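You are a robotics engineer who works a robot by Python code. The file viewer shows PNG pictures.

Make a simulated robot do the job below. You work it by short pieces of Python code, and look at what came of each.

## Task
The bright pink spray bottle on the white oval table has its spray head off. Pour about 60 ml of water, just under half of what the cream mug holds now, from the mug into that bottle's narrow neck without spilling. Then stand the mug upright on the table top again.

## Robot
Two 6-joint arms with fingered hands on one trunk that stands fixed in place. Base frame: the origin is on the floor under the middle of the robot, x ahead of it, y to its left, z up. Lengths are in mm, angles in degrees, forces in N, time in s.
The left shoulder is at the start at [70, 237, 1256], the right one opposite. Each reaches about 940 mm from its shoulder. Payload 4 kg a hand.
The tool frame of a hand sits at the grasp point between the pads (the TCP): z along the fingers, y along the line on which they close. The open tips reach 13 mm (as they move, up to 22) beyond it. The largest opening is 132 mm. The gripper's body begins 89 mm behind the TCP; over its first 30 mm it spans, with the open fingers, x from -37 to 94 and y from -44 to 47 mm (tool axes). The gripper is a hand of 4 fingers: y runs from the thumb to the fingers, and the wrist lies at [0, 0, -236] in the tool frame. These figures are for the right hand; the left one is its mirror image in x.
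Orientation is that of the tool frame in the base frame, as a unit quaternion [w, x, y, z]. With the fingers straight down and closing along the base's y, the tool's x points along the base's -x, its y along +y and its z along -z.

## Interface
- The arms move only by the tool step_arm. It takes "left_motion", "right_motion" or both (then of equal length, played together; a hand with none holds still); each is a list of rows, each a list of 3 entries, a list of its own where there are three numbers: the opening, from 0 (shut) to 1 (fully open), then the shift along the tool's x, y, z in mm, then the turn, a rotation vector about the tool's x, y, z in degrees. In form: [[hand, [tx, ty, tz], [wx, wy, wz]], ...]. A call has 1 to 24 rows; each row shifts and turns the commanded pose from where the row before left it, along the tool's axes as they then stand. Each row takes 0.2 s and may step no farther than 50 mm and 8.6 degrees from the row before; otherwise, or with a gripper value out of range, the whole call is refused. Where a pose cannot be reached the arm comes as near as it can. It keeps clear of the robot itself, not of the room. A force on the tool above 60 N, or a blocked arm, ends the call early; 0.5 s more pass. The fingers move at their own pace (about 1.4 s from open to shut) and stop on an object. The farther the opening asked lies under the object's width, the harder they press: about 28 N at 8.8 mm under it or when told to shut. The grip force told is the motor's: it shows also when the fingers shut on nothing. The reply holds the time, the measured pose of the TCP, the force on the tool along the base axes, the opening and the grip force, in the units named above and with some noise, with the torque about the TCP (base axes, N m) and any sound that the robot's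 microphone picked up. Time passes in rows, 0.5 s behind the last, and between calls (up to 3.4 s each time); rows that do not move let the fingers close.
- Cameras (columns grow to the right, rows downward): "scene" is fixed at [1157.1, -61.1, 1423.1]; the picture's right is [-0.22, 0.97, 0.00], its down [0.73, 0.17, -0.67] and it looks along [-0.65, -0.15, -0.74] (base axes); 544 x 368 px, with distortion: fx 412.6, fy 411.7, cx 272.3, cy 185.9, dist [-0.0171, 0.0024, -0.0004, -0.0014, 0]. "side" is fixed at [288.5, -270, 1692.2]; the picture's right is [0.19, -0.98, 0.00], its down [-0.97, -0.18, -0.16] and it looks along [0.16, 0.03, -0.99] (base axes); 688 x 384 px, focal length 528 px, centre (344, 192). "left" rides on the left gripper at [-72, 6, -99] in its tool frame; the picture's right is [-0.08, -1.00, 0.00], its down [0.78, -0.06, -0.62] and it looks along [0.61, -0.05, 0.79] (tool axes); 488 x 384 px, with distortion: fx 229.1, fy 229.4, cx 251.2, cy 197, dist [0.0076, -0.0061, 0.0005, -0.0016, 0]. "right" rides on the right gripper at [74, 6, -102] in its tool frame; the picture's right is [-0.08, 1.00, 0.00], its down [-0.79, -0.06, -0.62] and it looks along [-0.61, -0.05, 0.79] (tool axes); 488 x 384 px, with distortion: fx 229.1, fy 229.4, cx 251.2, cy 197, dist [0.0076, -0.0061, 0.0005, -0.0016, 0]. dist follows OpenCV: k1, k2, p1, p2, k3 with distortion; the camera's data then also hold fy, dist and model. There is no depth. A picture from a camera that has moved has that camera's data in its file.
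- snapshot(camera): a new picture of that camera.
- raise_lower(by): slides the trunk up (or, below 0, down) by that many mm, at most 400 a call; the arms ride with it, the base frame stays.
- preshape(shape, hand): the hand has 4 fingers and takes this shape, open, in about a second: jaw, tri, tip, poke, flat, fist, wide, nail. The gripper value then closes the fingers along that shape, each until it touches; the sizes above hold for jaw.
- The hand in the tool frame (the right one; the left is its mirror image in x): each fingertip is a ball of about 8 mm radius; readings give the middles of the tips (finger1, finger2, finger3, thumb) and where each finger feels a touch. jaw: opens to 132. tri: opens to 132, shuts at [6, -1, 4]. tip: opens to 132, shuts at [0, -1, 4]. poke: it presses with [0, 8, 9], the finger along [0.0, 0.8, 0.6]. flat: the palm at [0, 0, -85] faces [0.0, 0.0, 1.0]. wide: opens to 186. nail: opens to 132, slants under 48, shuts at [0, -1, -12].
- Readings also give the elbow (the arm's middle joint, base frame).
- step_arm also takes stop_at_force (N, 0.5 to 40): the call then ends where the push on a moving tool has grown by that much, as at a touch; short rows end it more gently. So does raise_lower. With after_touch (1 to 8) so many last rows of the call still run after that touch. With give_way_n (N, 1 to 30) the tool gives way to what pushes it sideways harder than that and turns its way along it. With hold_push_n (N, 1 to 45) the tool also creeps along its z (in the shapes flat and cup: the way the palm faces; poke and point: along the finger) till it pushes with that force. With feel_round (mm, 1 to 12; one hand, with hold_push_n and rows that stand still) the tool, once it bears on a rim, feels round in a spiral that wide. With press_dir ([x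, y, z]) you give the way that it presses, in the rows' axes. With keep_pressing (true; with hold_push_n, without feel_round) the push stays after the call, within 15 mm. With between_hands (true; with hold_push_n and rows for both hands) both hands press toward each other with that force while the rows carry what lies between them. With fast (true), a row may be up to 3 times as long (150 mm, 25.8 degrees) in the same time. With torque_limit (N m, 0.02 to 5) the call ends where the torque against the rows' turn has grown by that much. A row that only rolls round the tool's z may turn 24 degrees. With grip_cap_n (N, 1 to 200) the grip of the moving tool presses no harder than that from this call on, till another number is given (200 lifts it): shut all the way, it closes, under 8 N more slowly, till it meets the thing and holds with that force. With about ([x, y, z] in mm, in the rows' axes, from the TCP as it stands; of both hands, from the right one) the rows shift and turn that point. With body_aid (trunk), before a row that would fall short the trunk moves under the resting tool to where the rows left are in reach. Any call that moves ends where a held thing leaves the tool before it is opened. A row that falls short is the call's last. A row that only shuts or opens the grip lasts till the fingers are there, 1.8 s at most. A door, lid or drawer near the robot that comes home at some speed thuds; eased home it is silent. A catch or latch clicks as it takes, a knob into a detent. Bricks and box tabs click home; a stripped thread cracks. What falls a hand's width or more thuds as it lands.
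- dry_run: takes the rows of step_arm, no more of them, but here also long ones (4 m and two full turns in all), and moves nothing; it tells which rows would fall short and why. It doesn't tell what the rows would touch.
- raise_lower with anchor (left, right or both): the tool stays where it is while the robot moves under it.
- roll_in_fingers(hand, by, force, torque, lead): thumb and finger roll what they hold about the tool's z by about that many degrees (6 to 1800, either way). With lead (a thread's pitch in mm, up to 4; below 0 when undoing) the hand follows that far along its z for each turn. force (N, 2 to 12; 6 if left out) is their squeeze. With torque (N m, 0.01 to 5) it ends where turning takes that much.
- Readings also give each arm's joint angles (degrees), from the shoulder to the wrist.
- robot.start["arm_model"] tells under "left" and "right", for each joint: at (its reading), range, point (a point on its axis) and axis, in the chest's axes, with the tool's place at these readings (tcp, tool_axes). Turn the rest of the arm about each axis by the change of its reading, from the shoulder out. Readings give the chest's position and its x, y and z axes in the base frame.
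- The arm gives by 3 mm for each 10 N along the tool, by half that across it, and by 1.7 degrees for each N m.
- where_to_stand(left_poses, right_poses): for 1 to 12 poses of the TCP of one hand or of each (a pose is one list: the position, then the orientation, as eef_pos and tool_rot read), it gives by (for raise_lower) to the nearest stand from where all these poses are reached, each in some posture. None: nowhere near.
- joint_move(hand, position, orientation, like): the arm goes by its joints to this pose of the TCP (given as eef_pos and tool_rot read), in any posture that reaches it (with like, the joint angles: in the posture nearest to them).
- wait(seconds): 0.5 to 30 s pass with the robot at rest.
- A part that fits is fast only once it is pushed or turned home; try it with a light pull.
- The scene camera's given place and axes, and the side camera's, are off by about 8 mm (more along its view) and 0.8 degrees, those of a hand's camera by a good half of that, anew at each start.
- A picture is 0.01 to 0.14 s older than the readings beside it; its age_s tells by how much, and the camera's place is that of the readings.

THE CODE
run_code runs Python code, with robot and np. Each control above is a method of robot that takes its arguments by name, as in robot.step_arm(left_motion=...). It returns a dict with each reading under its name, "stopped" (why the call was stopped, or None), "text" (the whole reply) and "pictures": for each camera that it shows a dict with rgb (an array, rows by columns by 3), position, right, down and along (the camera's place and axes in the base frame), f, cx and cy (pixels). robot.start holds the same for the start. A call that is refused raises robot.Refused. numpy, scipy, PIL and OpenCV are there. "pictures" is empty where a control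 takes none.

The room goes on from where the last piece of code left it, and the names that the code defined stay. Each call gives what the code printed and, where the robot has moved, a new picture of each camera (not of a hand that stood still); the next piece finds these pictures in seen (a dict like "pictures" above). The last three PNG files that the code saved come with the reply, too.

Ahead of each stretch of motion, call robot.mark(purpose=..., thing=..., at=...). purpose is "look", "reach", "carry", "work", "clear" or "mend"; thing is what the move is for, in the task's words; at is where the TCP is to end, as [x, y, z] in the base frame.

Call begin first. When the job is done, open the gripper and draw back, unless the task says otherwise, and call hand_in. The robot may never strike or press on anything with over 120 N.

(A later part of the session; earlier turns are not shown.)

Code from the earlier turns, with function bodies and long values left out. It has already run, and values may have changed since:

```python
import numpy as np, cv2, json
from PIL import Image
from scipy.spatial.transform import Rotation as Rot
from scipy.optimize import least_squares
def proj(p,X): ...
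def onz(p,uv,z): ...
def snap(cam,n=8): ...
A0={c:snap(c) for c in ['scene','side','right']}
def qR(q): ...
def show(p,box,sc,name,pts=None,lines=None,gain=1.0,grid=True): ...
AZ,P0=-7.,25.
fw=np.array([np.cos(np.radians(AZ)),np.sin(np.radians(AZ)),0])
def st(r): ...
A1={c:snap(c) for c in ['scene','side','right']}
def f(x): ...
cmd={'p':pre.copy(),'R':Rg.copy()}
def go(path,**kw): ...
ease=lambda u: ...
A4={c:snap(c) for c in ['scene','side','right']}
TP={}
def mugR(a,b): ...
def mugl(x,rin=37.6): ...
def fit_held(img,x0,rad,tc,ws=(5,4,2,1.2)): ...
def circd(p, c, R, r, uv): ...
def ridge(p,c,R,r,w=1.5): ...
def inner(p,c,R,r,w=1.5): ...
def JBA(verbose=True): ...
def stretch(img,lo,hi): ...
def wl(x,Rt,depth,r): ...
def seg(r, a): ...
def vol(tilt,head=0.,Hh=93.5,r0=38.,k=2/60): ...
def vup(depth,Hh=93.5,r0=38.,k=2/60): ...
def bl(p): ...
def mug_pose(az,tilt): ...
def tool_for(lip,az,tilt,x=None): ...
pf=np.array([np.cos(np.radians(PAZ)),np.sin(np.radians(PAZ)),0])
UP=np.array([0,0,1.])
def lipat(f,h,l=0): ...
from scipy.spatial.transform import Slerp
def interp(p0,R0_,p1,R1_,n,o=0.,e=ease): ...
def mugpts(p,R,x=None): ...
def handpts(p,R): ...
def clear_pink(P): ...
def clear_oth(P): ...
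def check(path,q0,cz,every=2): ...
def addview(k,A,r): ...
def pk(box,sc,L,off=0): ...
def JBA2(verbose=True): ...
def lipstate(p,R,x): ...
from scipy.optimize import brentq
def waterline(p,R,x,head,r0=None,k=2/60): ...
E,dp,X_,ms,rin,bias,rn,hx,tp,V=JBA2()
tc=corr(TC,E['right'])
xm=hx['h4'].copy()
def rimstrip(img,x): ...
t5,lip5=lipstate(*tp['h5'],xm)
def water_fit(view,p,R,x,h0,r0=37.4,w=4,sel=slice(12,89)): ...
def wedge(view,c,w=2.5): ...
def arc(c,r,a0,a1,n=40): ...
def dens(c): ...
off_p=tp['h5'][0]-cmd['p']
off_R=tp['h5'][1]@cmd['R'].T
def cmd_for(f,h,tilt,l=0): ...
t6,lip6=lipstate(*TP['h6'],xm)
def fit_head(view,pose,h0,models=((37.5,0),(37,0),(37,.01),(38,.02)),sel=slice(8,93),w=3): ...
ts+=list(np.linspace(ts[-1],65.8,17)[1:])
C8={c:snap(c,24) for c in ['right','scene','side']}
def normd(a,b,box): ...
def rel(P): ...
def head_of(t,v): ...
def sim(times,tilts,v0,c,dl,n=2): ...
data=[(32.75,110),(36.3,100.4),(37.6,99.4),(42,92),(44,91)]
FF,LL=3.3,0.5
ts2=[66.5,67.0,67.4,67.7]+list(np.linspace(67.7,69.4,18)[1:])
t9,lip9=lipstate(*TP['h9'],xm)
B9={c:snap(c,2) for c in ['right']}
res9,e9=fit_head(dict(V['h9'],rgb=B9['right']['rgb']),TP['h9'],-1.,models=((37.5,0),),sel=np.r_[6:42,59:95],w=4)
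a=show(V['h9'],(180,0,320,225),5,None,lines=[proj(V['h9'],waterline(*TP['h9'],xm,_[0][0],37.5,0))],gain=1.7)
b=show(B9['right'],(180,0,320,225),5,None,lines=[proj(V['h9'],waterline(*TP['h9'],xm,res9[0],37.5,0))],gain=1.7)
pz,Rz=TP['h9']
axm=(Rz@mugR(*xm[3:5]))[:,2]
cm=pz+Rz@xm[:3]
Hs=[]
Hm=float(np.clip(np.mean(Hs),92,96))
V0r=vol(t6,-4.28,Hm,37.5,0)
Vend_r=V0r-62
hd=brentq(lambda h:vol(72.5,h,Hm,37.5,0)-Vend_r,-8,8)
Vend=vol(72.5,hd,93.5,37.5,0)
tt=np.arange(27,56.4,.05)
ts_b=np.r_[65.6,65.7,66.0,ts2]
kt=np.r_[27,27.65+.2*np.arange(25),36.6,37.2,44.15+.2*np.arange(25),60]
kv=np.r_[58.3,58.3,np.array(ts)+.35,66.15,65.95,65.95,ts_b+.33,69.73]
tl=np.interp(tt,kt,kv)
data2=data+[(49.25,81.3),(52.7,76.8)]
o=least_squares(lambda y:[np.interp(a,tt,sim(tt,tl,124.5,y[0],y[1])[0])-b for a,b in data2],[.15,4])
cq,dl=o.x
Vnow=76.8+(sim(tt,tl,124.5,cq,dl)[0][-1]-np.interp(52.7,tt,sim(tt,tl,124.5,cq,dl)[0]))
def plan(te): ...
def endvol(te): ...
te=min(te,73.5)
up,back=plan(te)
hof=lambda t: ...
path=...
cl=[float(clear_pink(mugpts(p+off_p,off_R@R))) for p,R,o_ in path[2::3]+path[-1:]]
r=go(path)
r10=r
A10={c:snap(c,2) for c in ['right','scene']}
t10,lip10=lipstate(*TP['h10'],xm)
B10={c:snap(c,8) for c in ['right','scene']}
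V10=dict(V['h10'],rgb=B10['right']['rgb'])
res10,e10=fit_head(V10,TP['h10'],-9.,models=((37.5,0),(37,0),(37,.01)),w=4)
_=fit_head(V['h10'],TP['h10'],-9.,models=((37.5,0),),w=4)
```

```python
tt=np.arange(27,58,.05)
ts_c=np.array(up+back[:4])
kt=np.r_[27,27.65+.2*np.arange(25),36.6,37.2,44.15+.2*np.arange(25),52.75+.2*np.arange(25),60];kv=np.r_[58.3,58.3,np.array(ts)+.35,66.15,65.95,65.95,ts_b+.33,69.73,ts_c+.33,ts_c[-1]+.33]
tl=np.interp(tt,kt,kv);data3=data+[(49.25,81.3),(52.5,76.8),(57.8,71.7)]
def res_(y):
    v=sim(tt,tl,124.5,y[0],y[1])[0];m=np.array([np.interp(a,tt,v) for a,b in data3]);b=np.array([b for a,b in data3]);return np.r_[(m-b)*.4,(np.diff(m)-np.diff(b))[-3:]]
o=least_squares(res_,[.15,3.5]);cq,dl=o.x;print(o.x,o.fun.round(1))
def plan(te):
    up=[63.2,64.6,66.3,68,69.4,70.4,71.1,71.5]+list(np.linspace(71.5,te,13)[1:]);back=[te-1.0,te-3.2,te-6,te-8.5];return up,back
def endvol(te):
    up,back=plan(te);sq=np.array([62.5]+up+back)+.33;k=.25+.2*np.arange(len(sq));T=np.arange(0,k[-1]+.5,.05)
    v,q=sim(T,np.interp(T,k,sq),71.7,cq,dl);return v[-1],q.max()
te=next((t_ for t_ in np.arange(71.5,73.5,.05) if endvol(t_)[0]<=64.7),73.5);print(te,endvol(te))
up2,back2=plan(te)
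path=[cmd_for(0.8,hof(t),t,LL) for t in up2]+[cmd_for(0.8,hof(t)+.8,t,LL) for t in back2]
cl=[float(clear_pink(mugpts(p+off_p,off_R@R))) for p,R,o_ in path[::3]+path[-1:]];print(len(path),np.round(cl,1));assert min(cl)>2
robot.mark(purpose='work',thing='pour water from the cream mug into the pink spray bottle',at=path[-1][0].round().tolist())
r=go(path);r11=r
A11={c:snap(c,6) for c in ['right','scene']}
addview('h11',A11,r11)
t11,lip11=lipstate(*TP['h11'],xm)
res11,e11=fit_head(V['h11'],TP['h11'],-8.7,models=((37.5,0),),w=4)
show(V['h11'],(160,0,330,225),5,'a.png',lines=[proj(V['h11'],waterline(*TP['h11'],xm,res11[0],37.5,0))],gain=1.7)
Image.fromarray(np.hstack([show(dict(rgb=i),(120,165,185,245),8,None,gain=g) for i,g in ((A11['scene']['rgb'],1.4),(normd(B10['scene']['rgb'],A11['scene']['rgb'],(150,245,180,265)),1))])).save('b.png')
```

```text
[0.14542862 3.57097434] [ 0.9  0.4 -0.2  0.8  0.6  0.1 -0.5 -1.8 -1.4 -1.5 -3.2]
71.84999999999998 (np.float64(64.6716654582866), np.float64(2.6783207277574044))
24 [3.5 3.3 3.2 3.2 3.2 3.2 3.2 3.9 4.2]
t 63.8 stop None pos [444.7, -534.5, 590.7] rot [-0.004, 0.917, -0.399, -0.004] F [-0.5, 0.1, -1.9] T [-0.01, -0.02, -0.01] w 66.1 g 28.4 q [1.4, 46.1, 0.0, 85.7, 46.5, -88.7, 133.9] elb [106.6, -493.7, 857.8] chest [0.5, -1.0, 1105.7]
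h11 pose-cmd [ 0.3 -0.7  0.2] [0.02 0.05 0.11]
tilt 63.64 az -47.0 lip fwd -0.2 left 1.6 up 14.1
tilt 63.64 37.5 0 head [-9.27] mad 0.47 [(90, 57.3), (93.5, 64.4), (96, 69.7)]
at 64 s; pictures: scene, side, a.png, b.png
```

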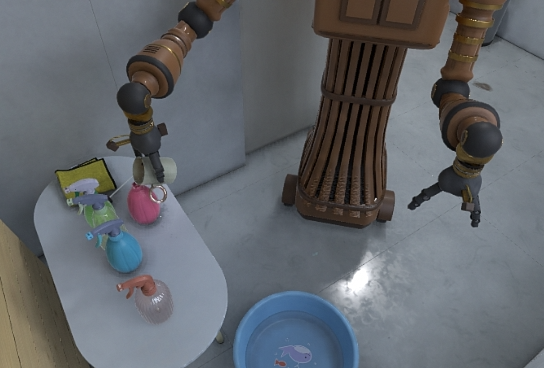

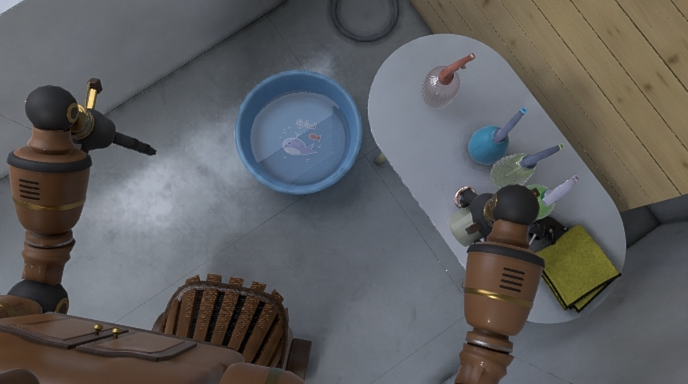

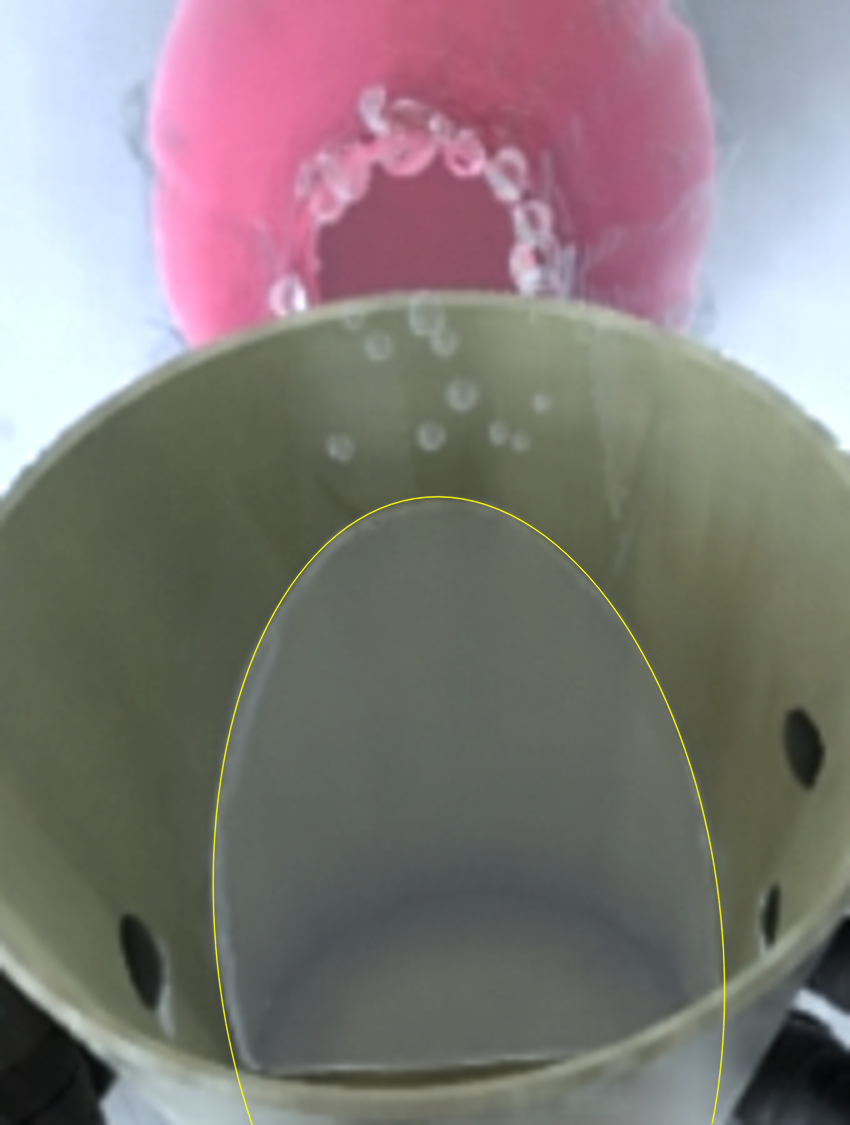

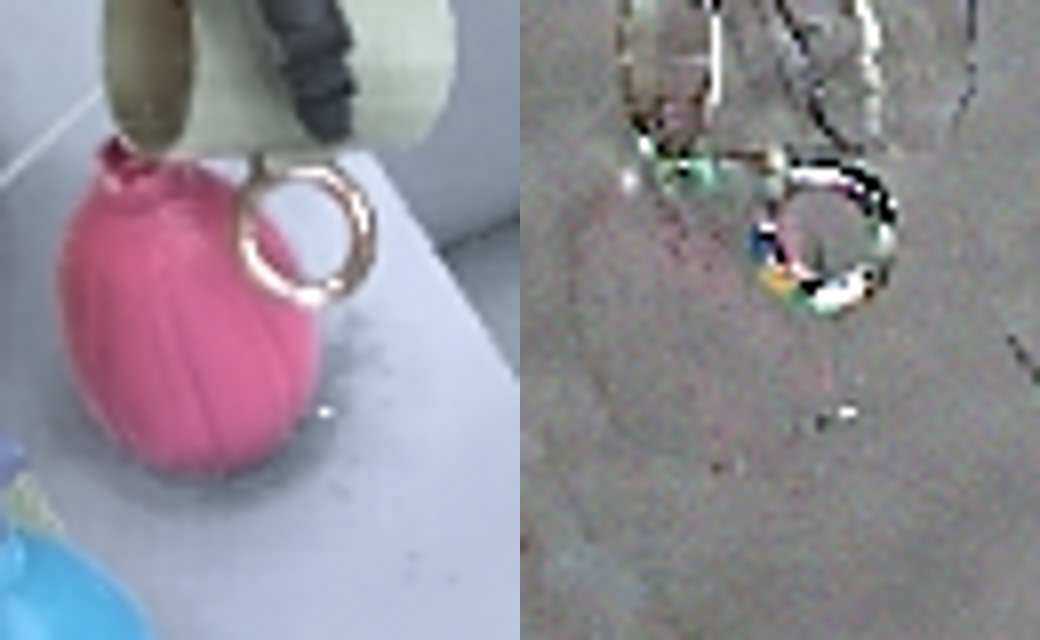

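```python
place=np.array([633.,-363.,ms[2]])
pP,RP=tool_for(place+rin*fw,AZ,0)
pUp=pP+[0,0,157]
n=24;p0_,R0_=cmd['p'].copy(),cmd['R'].copy();sl=Slerp([0,1],Rot.from_matrix([R0_,RP]));path=[]
for i in range(n):
    u=(i+1)/n;e_=ease(u);bump=np.sin(np.pi*ease(min(1,u*1.5)))
    path.append((p0_+(pUp-p0_)*e_+bump*(12*UP-14*pf),sl(e_).as_matrix(),0.))
q=check([(p+off_p,R,o_) for p,R,o_ in path],r11['right_joint angles'],1105.7,2)
cl=[float(clear_pink(mugpts(p+off_p,R))) for p,R,o_ in path[:8]];print(np.round(cl,1));assert min(cl)>4 and cl[3]>cl[0]
robot.mark(purpose='carry',thing='cream mug',at=pP.round().tolist())
r=go(path);r12=r
A12={c:snap(c,6) for c in ['right','scene','side']}
addview('h12',A12,r12)
x12,e12,sd=fit_held(A12['right']['rgb'],xm,rin-.15,tc,ws=(4,2,1.2));print(x12.round(2),xm.round(2),sd)
p12,R12=TP['h12'];print('rim',(p12+R12@x12[:3]).round(1),'axis',(R12@mugR(*x12[3:5]))[:,2].round(3))
show(dict(tc,rgb=A12['right']['rgb']),(120,45,370,280),4,'a.png',lines=[proj(tc,mugl(x12,rin)[0])],gain=1.6)
d=normd(A4['side']['rgb'],A12['side']['rgb'],(450,60,500,110))
Image.fromarray(np.hstack([show(dict(rgb=i),(445,175,525,255),9,None,gain=g) for i,g in ((A12['side']['rgb'],1.4),(d,1))])).save('b.png')
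d=normd(A4['scene']['rgb'],A12['scene']['rgb'],(150,245,180,265))
Image.fromarray(np.hstack([show(dict(rgb=i),(110,165,190,245),9,None,gain=g) for i,g in ((A12['scene']['rgb'],1.4),(d,1))])).save('c.png')
```

```text
1 [ 448. -531.  591.] [  1.  46.   0.  87.  46. -88. 134.] 0.0 pink 7.7 48 oth 61 zmin 502.0 wall 157
3 [ 455. -518.  597.] [ -1.  46.   0.  91.  44. -86. 135.] 0.0 pink 18.6 44 oth 57 zmin 509.0 wall 151
5 [ 466. -501.  604.] [ -3.  45.   0.  96.  41. -83. 136.] 0.0 pink 36.0 45 oth 56 zmin 519.0 wall 147
7 [ 483. -482.  609.] [ -5.  43.   0. 101.  35. -79. 136.] 0.0 pink 56.0 53 oth 61 zmin 529.0 wall 149
9 [ 505. -463.  610.] [ -6.  39.   0. 103.  27. -73. 133.] 0.0 pink 74.6 68 oth 58 zmin 536.0 wall 159
11 [ 531. -446.  610.] [ -6.  34.   0. 103.  20. -66. 128.] 0.0 pink 87.9 87 oth 52 zmin 539.0 wall 174
13 [ 556. -429.  609.] [ -6.  29.   0. 102.  13. -58. 124.] 0.0 pink 107.2 100 oth 57 zmin 541.0 wall 191
15 [ 578. -410.  611.] [ -6.  25.   0. 101.   8. -49. 119.] 0.0 pink 130.9 114 oth 58 zmin 546.0 wall 207
17 [ 596. -393.  614.] [ -6.  21.   0.  99.   4. -41. 115.] 0.0 pink 154.4 129 oth 65 zmin 552.0 wall 222
19 [ 611. -379.  617.] [ -5.  19.   0.  96.   2. -34. 112.] 0.0 pink 174.0 142 oth 70 zmin 558.0 wall 234
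21 [ 621. -370.  618.] [ -5.  17.   0.  95.   1. -29. 109.] 0.0 pink 187.3 153 oth 64 zmin 563.0 wall 242
23 [ 624. -366.  619.] [ -5.  17.   0.  94.   1. -27. 108.] 0.0 pink 192.1 156 oth 61 zmin 564.0 wall 245
[ 5.   7.7 12.2 18.6 26.7 36.  46.  56. ]
t 69.0 stop None pos [623.7, -366.4, 620.4] rot [0.032, 0.85, -0.054, 0.523] F [0.3, 0.0, -2.3] T [-0.01, 0.02, -0.05] w 66.1 g 28.0 q [-4.9, 16.4, 0.0, 94.6, -0.1, -27.6, 108.6] elb [72.5, -339.0, 759.0] chest [0.5, -0.8, 1105.7]
h12 pose-cmd [ 0.2 -2.   1.2] [-0.04 -0.12 -0.19]
[ 42.39  -2.14 -12.21  -0.05  -3.05] [ 42.63  -2.31 -11.73  -0.12  -1.98] 0.07619205631020352
rim [ 632.6 -365.1  663.9] axis [-0.021  0.002  1.   ]
at 69 s; pictures: scene, right, side, a.png, b.png, c.png
```

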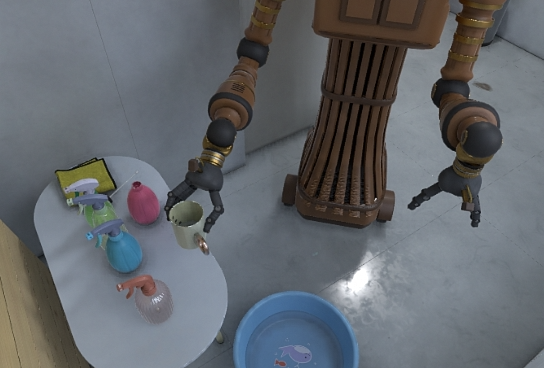

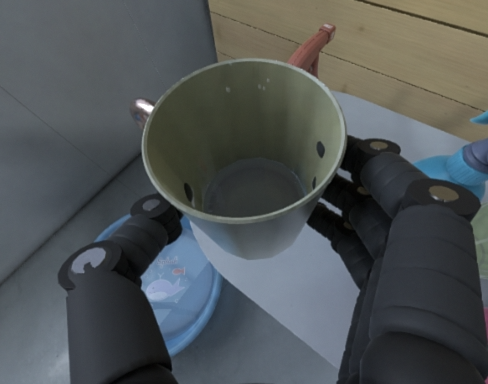

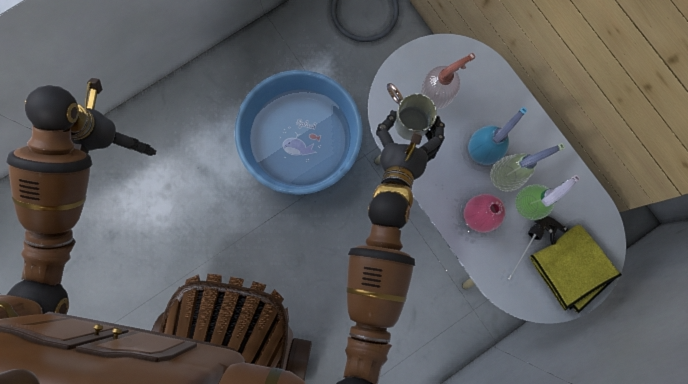

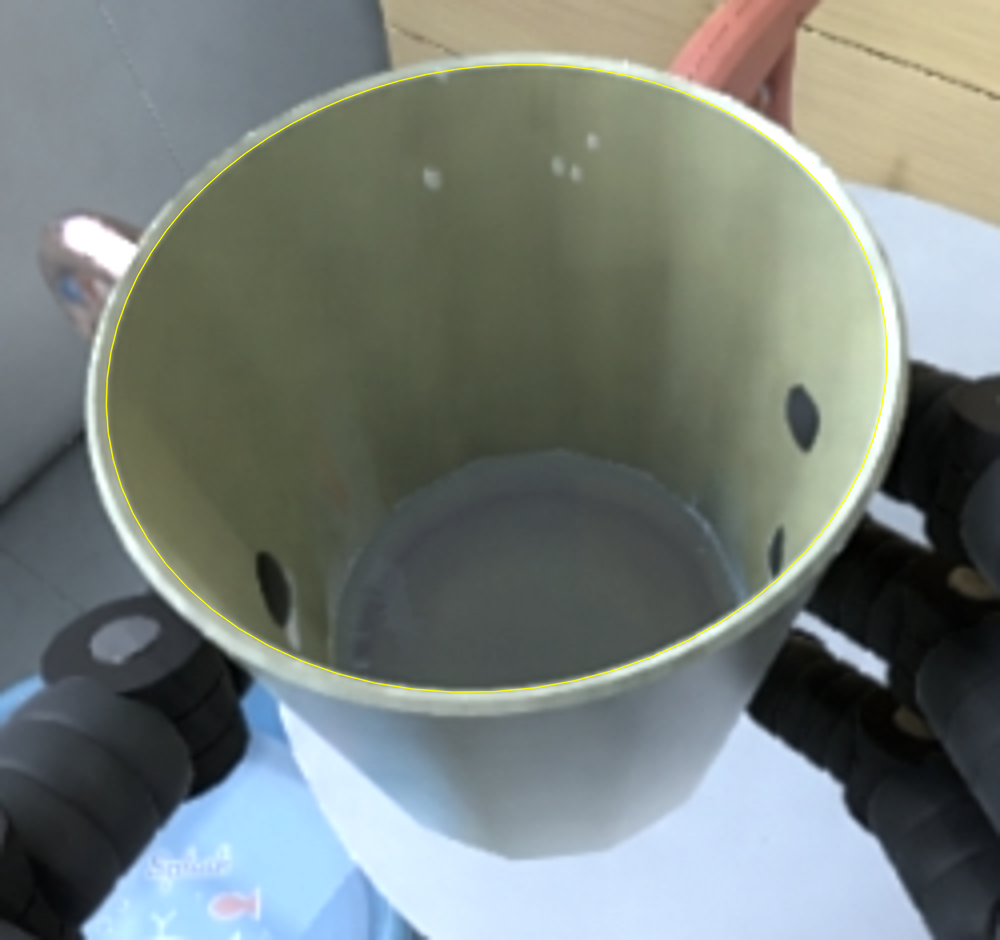

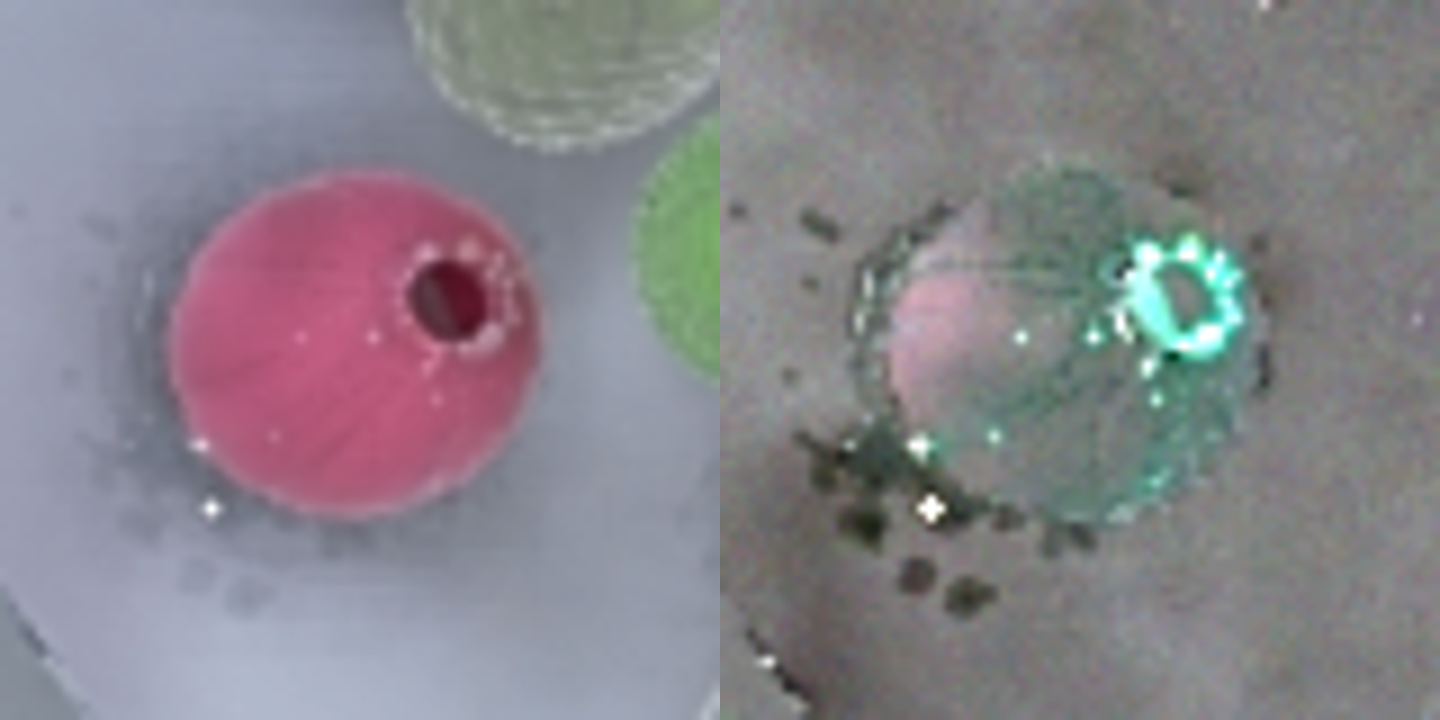

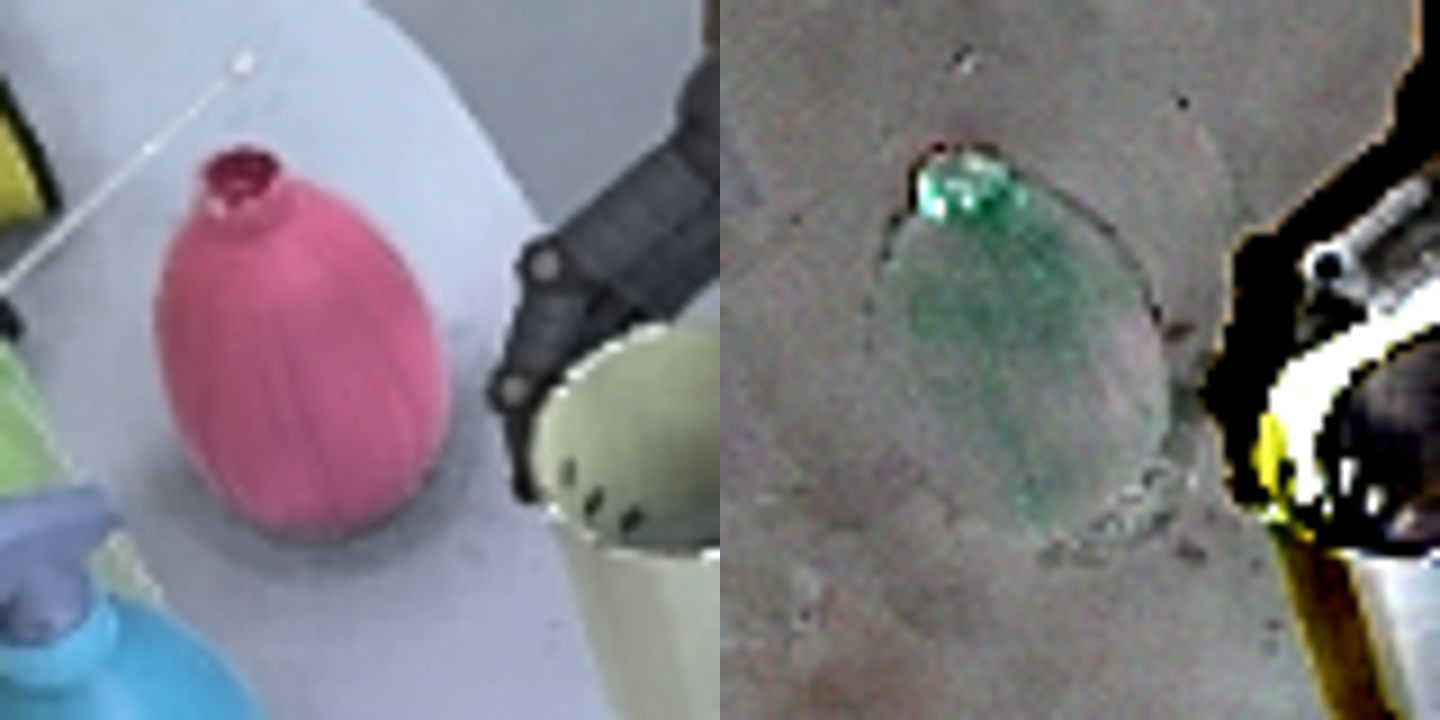

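```python
v12=V['h12'];c12=p12+R12@x12[:3];ax12=(R12@mugR(*x12[3:5]))[:,2]
e=wedge(v12,arc(c12-ax12*76,35.7,-70,70,30),4)
dep=[float(least_squares(lambda y:circd(v12,c12-ax12*y[0],np.eye(3),rr,e),[75.],loss='soft_l1',f_scale=.3).x[0]) for rr in (35.3,36.1)]
print('level now',np.round(dep,1),'before 59.6 -> out',[round(np.pi*36**2*(d_-59.65)/1000,1) for d_ in dep])
show(dict(v12,rgb=stretch(v12['rgb'],30,110)),(185,135,325,225),8,'a.png',e)
assert 50<np.pi*36**2*(np.mean(dep)-59.65)/1000<75
pP,RP=tool_for(place+rin*fw,AZ,0,x12)
robot.mark(purpose='carry',thing='cream mug',at=pP.round().tolist())
r=robot.raise_lower(by=-149);st(r);cmd['p']=cmd['p']+[0,0,-149]
pa=np.array(r['right_eef_pos']);print('gap',(pa+qR(r['right_tool_rot'])@x12[:3])[2]-ms[2])
p0_,R0_=cmd['p'].copy(),cmd['R'].copy();sl=Slerp([0,1],Rot.from_matrix([R0_,RP]))
dz=[2.5,5,7,8.5,9.7,10.7,11.7,12.7,13.7]
path=[(p0_-[0,0,d_],sl(min(1,(i+1)/3)).as_matrix(),0.) for i,d_ in enumerate(dz)]
r=go(path,stop_at_force=2.0);r13=r
print('rim z',(np.array(r['right_eef_pos'])+qR(r['right_tool_rot'])@x12[:3]).round(1),ms)
```

```text
level now [73.6 74.8] before 59.6 -> out [56.6, 61.9]
t 71.3 stop None pos [622.7, -366.0, 471.9] rot [0.031, 0.85, -0.054, 0.523] F [0.4, 0.1, -0.8] T [-0.02, 0.04, 0.0] w 66.1 g 27.9 q [-4.9, 16.4, 0.0, 94.5, -0.1, -27.5, 108.7] elb [71.9, -337.1, 614.3] chest [0.4, -0.7, 956.3]
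gap 9.541115566430278
t 73.4 stop stopped in row 8 (right hand): the force on the tool changed by as much as was asked; the commanded pose now lies on the row's line, as far along as the tool got pos [622.4, -365.0, 461.7] rot [0.031, 0.856, -0.056, 0.514] F [0.1, -0.2, -0.7] T [-0.05, 0.01, 0.02] w 66.1 g 28.1 q [-4.5, 16.0, 0.0, 93.3, 0.7, -27.9, 107.6] elb [73.2, -336.7, 608.2] chest [0.4, -0.7, 956.2]
STOPPED t: 73.4
left_eef_pos: [458.5, 235.9, 479.9]
left_tool_rot: [-0.001, 0.0, 1.0, 0.0]
left_wrist_force: [0.2, 0.7, -0.1]
left_ft_torque: [-0.01, 0.02, 0.01]
left_gripper_width: 131.7
left_grip_force: 0.0
left_shape: jaw
left_fingertips: [[-23.0, 73.6, 5.3], [-0.1, 74.5, 5.2], [23.2, 73.9, 5.3], [0.1, -76.5, 4.0]]
left_joint angles: [5.3, -0.1, 0.0, 109.0, -0.1, -114.3, 90.0]
left_elbow: [137.0, 234.6, 602.6]
right_eef_pos: [622.4, -365.0, 461.7]
right_tool_rot: [0.031, 0.856, -0.056, 0.514]
right_wrist_force: [0.1, -0.2, -0.7]
right_ft_torque: [-0.05, 0.01, 0.02]
right_gripper_width: 66.1
right_grip_force: 28.1
right_shape: jaw
right_fingertips: [[22.3, 41.8, 5.2], [0.2, 41.1, 5.1], [-22.8, 37.3, 5.1], [-0.2, -45.2, 4.4]]
right_touch: [[23.6, 35.2, 5.0], [0.3, 34.6, 5.3], [-22.0, 31.6, 6.9], [-0.2, -38.8, 3.7]]
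right_joint angles: [-4.5, 16.0, 0.0, 93.3, 0.7, -27.9, 107.6]
right_elbow: [73.2, -336.7, 608.2]
right joints allow a turn about the tool's z of: [60.0, -280.0]
trunk travel left (down, up): [-440.0, 500.0]
chest position: [0.4, -0.7, 956.2]
chest axes: [[1.0, -0.0001, -0.0003], [0.0001, 1.0, 0.0001], [0.0003, -0.0001, 1.0]]
stopped in row 8 (right hand): the force on the tool changed by as much as was asked; the commanded pose now lies on the row's line, as far along as the tool got
rim z [ 631.7 -364.2  504.9] [ 622.41583265 -352.77841789  505.71396486]
at 73 s; pictures: scene, right, left, side, a.png
```

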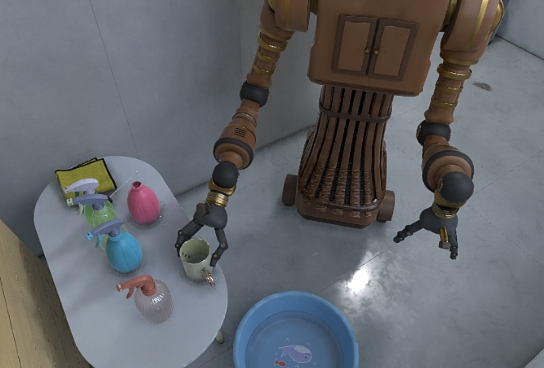

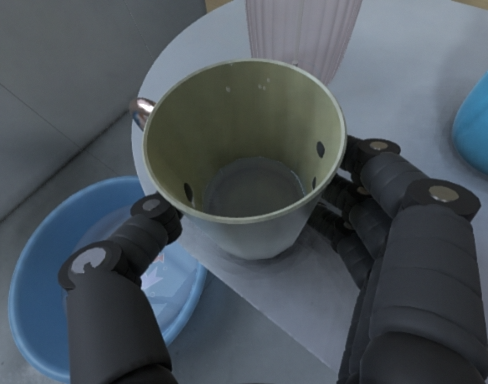

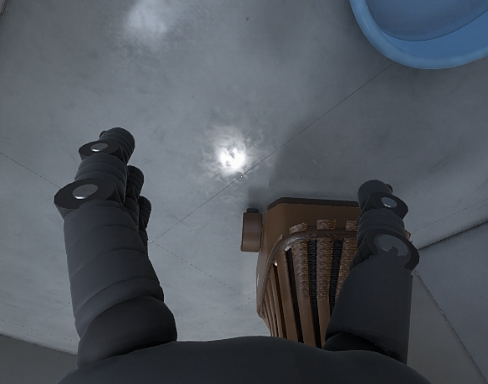

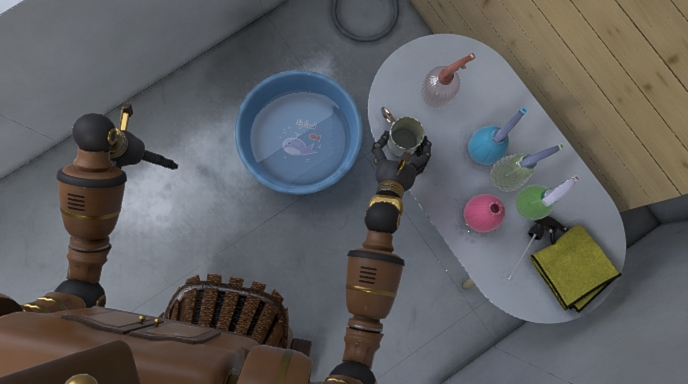

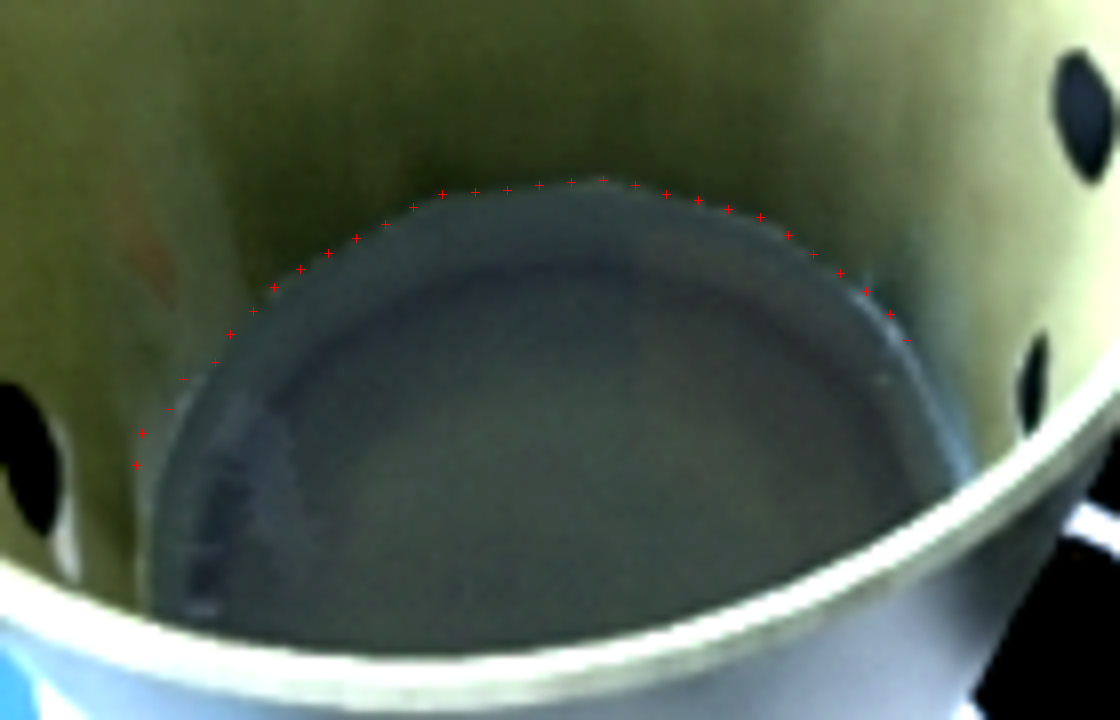

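```python
p0_,R0_=cmd['p'].copy(),cmd['R'].copy()
pe=p0_-115*R0_[:,2]+[0,0,35]
robot.mark(purpose='clear',thing='cream mug',at=pe.round().tolist())
n=8
path=[(p0_,R0_,0.8)]+[(p0_-115*R0_[:,2]*ease((i+1)/n)+np.array([0,0,35])*ease((i+1)/n)**2,R0_,min(1.,0.8+0.07*(i+1))) for i in range(n)]
r=go(path);r14=r;print(r.get('right_touch'))
A14={c:snap(c,8) for c in ['right','scene','side']}
addview('h14',A14,r14)
c_=np.array([631.7,-364.2,505.7]);ob={}
for k,v in [('h',V['h14']),('scene',dict(V['scene'],rgb=A14['scene']['rgb'])),('side',dict(V['side'],rgb=A14['side']['rgb']))]:
    ob[k]=(v,inner(v,c_,np.eye(3),37.6,2.5 if k=='h' else 1.5))
o=least_squares(lambda y:np.concatenate([circd(v,y[:3],Rot.from_rotvec(np.radians([y[3],y[4],0])).as_matrix(),rin,e)+bias for v,e in ob.values()]),list(c_)+[0,0],loss='soft_l1',f_scale=.3);print('mug rim and lean',o.x.round(1))
Image.fromarray(np.hstack([show(p['scene'],(20,140,260,368),3,None,gain=1.2) for p in (A0,A14)])).save('a.png')
Image.fromarray(np.hstack([show(p['side'],(350,20,640,330),3,None,gain=1.2) for p in (A1,A14)])).save('b.png')
```

```text
t 76.9 stop None pos [522.3, -353.7, 552.4] rot [0.03, 0.856, -0.056, 0.514] F [0.6, 0.0, 0.5] T [-0.01, 0.03, -0.02] w 132.1 g 0.0 q [-21.9, 26.7, 0.0, 122.2, -4.2, -40.7, 123.4] elb [-21.4, -398.5, 647.6] chest [0.3, -0.6, 956.3]
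None
h14 pose-cmd [ 0.5 -0.6  1.4] [0.03 0.   0.02]
mug rim and lean [ 632.6 -362.9  505.9    0.4   -0. ]
at 77 s; pictures: scene, right, side, a.png, b.png
```

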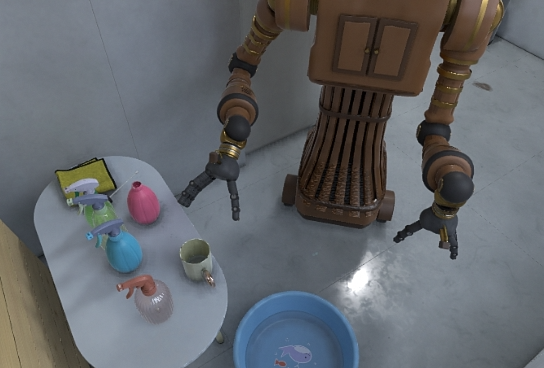

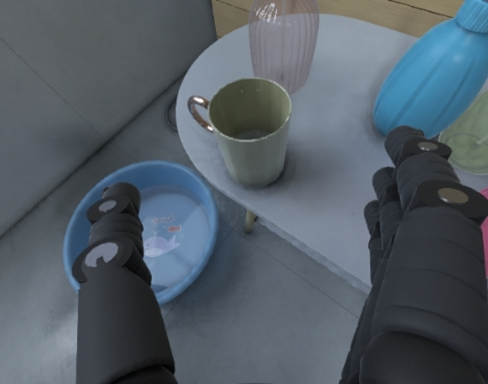

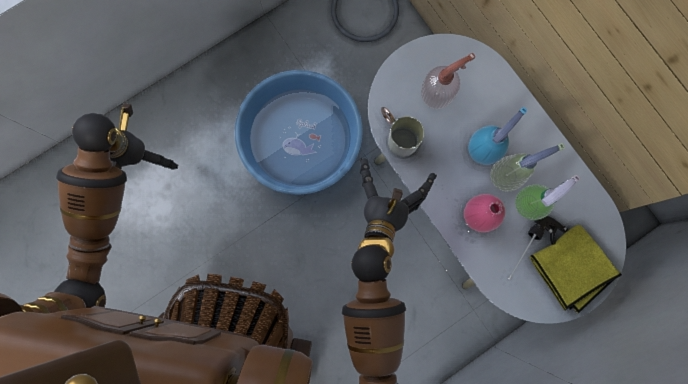

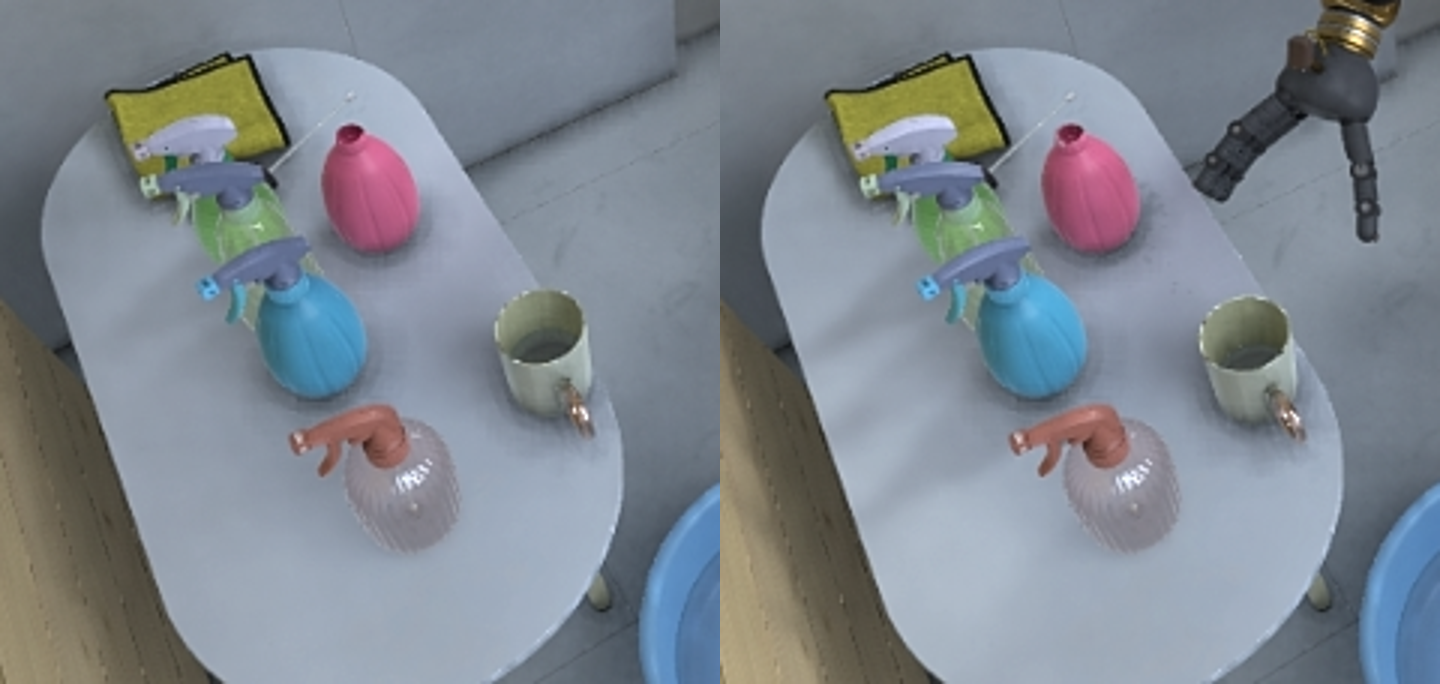

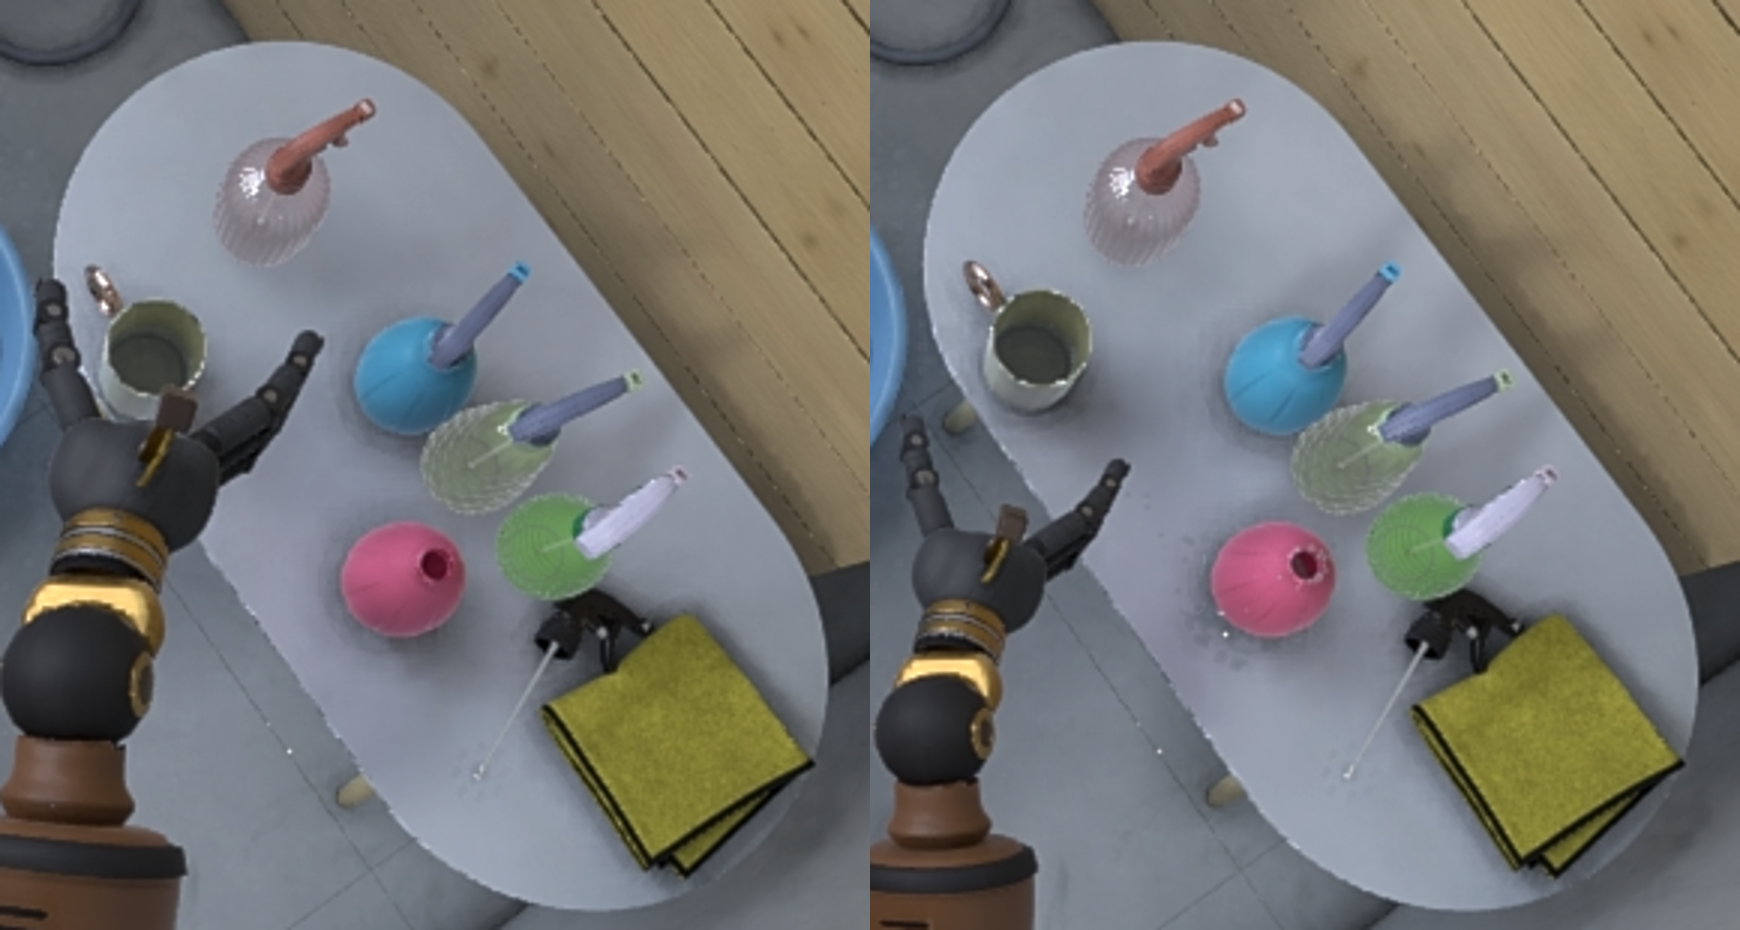

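Request:
hand_in()

```text
Handed in.
```

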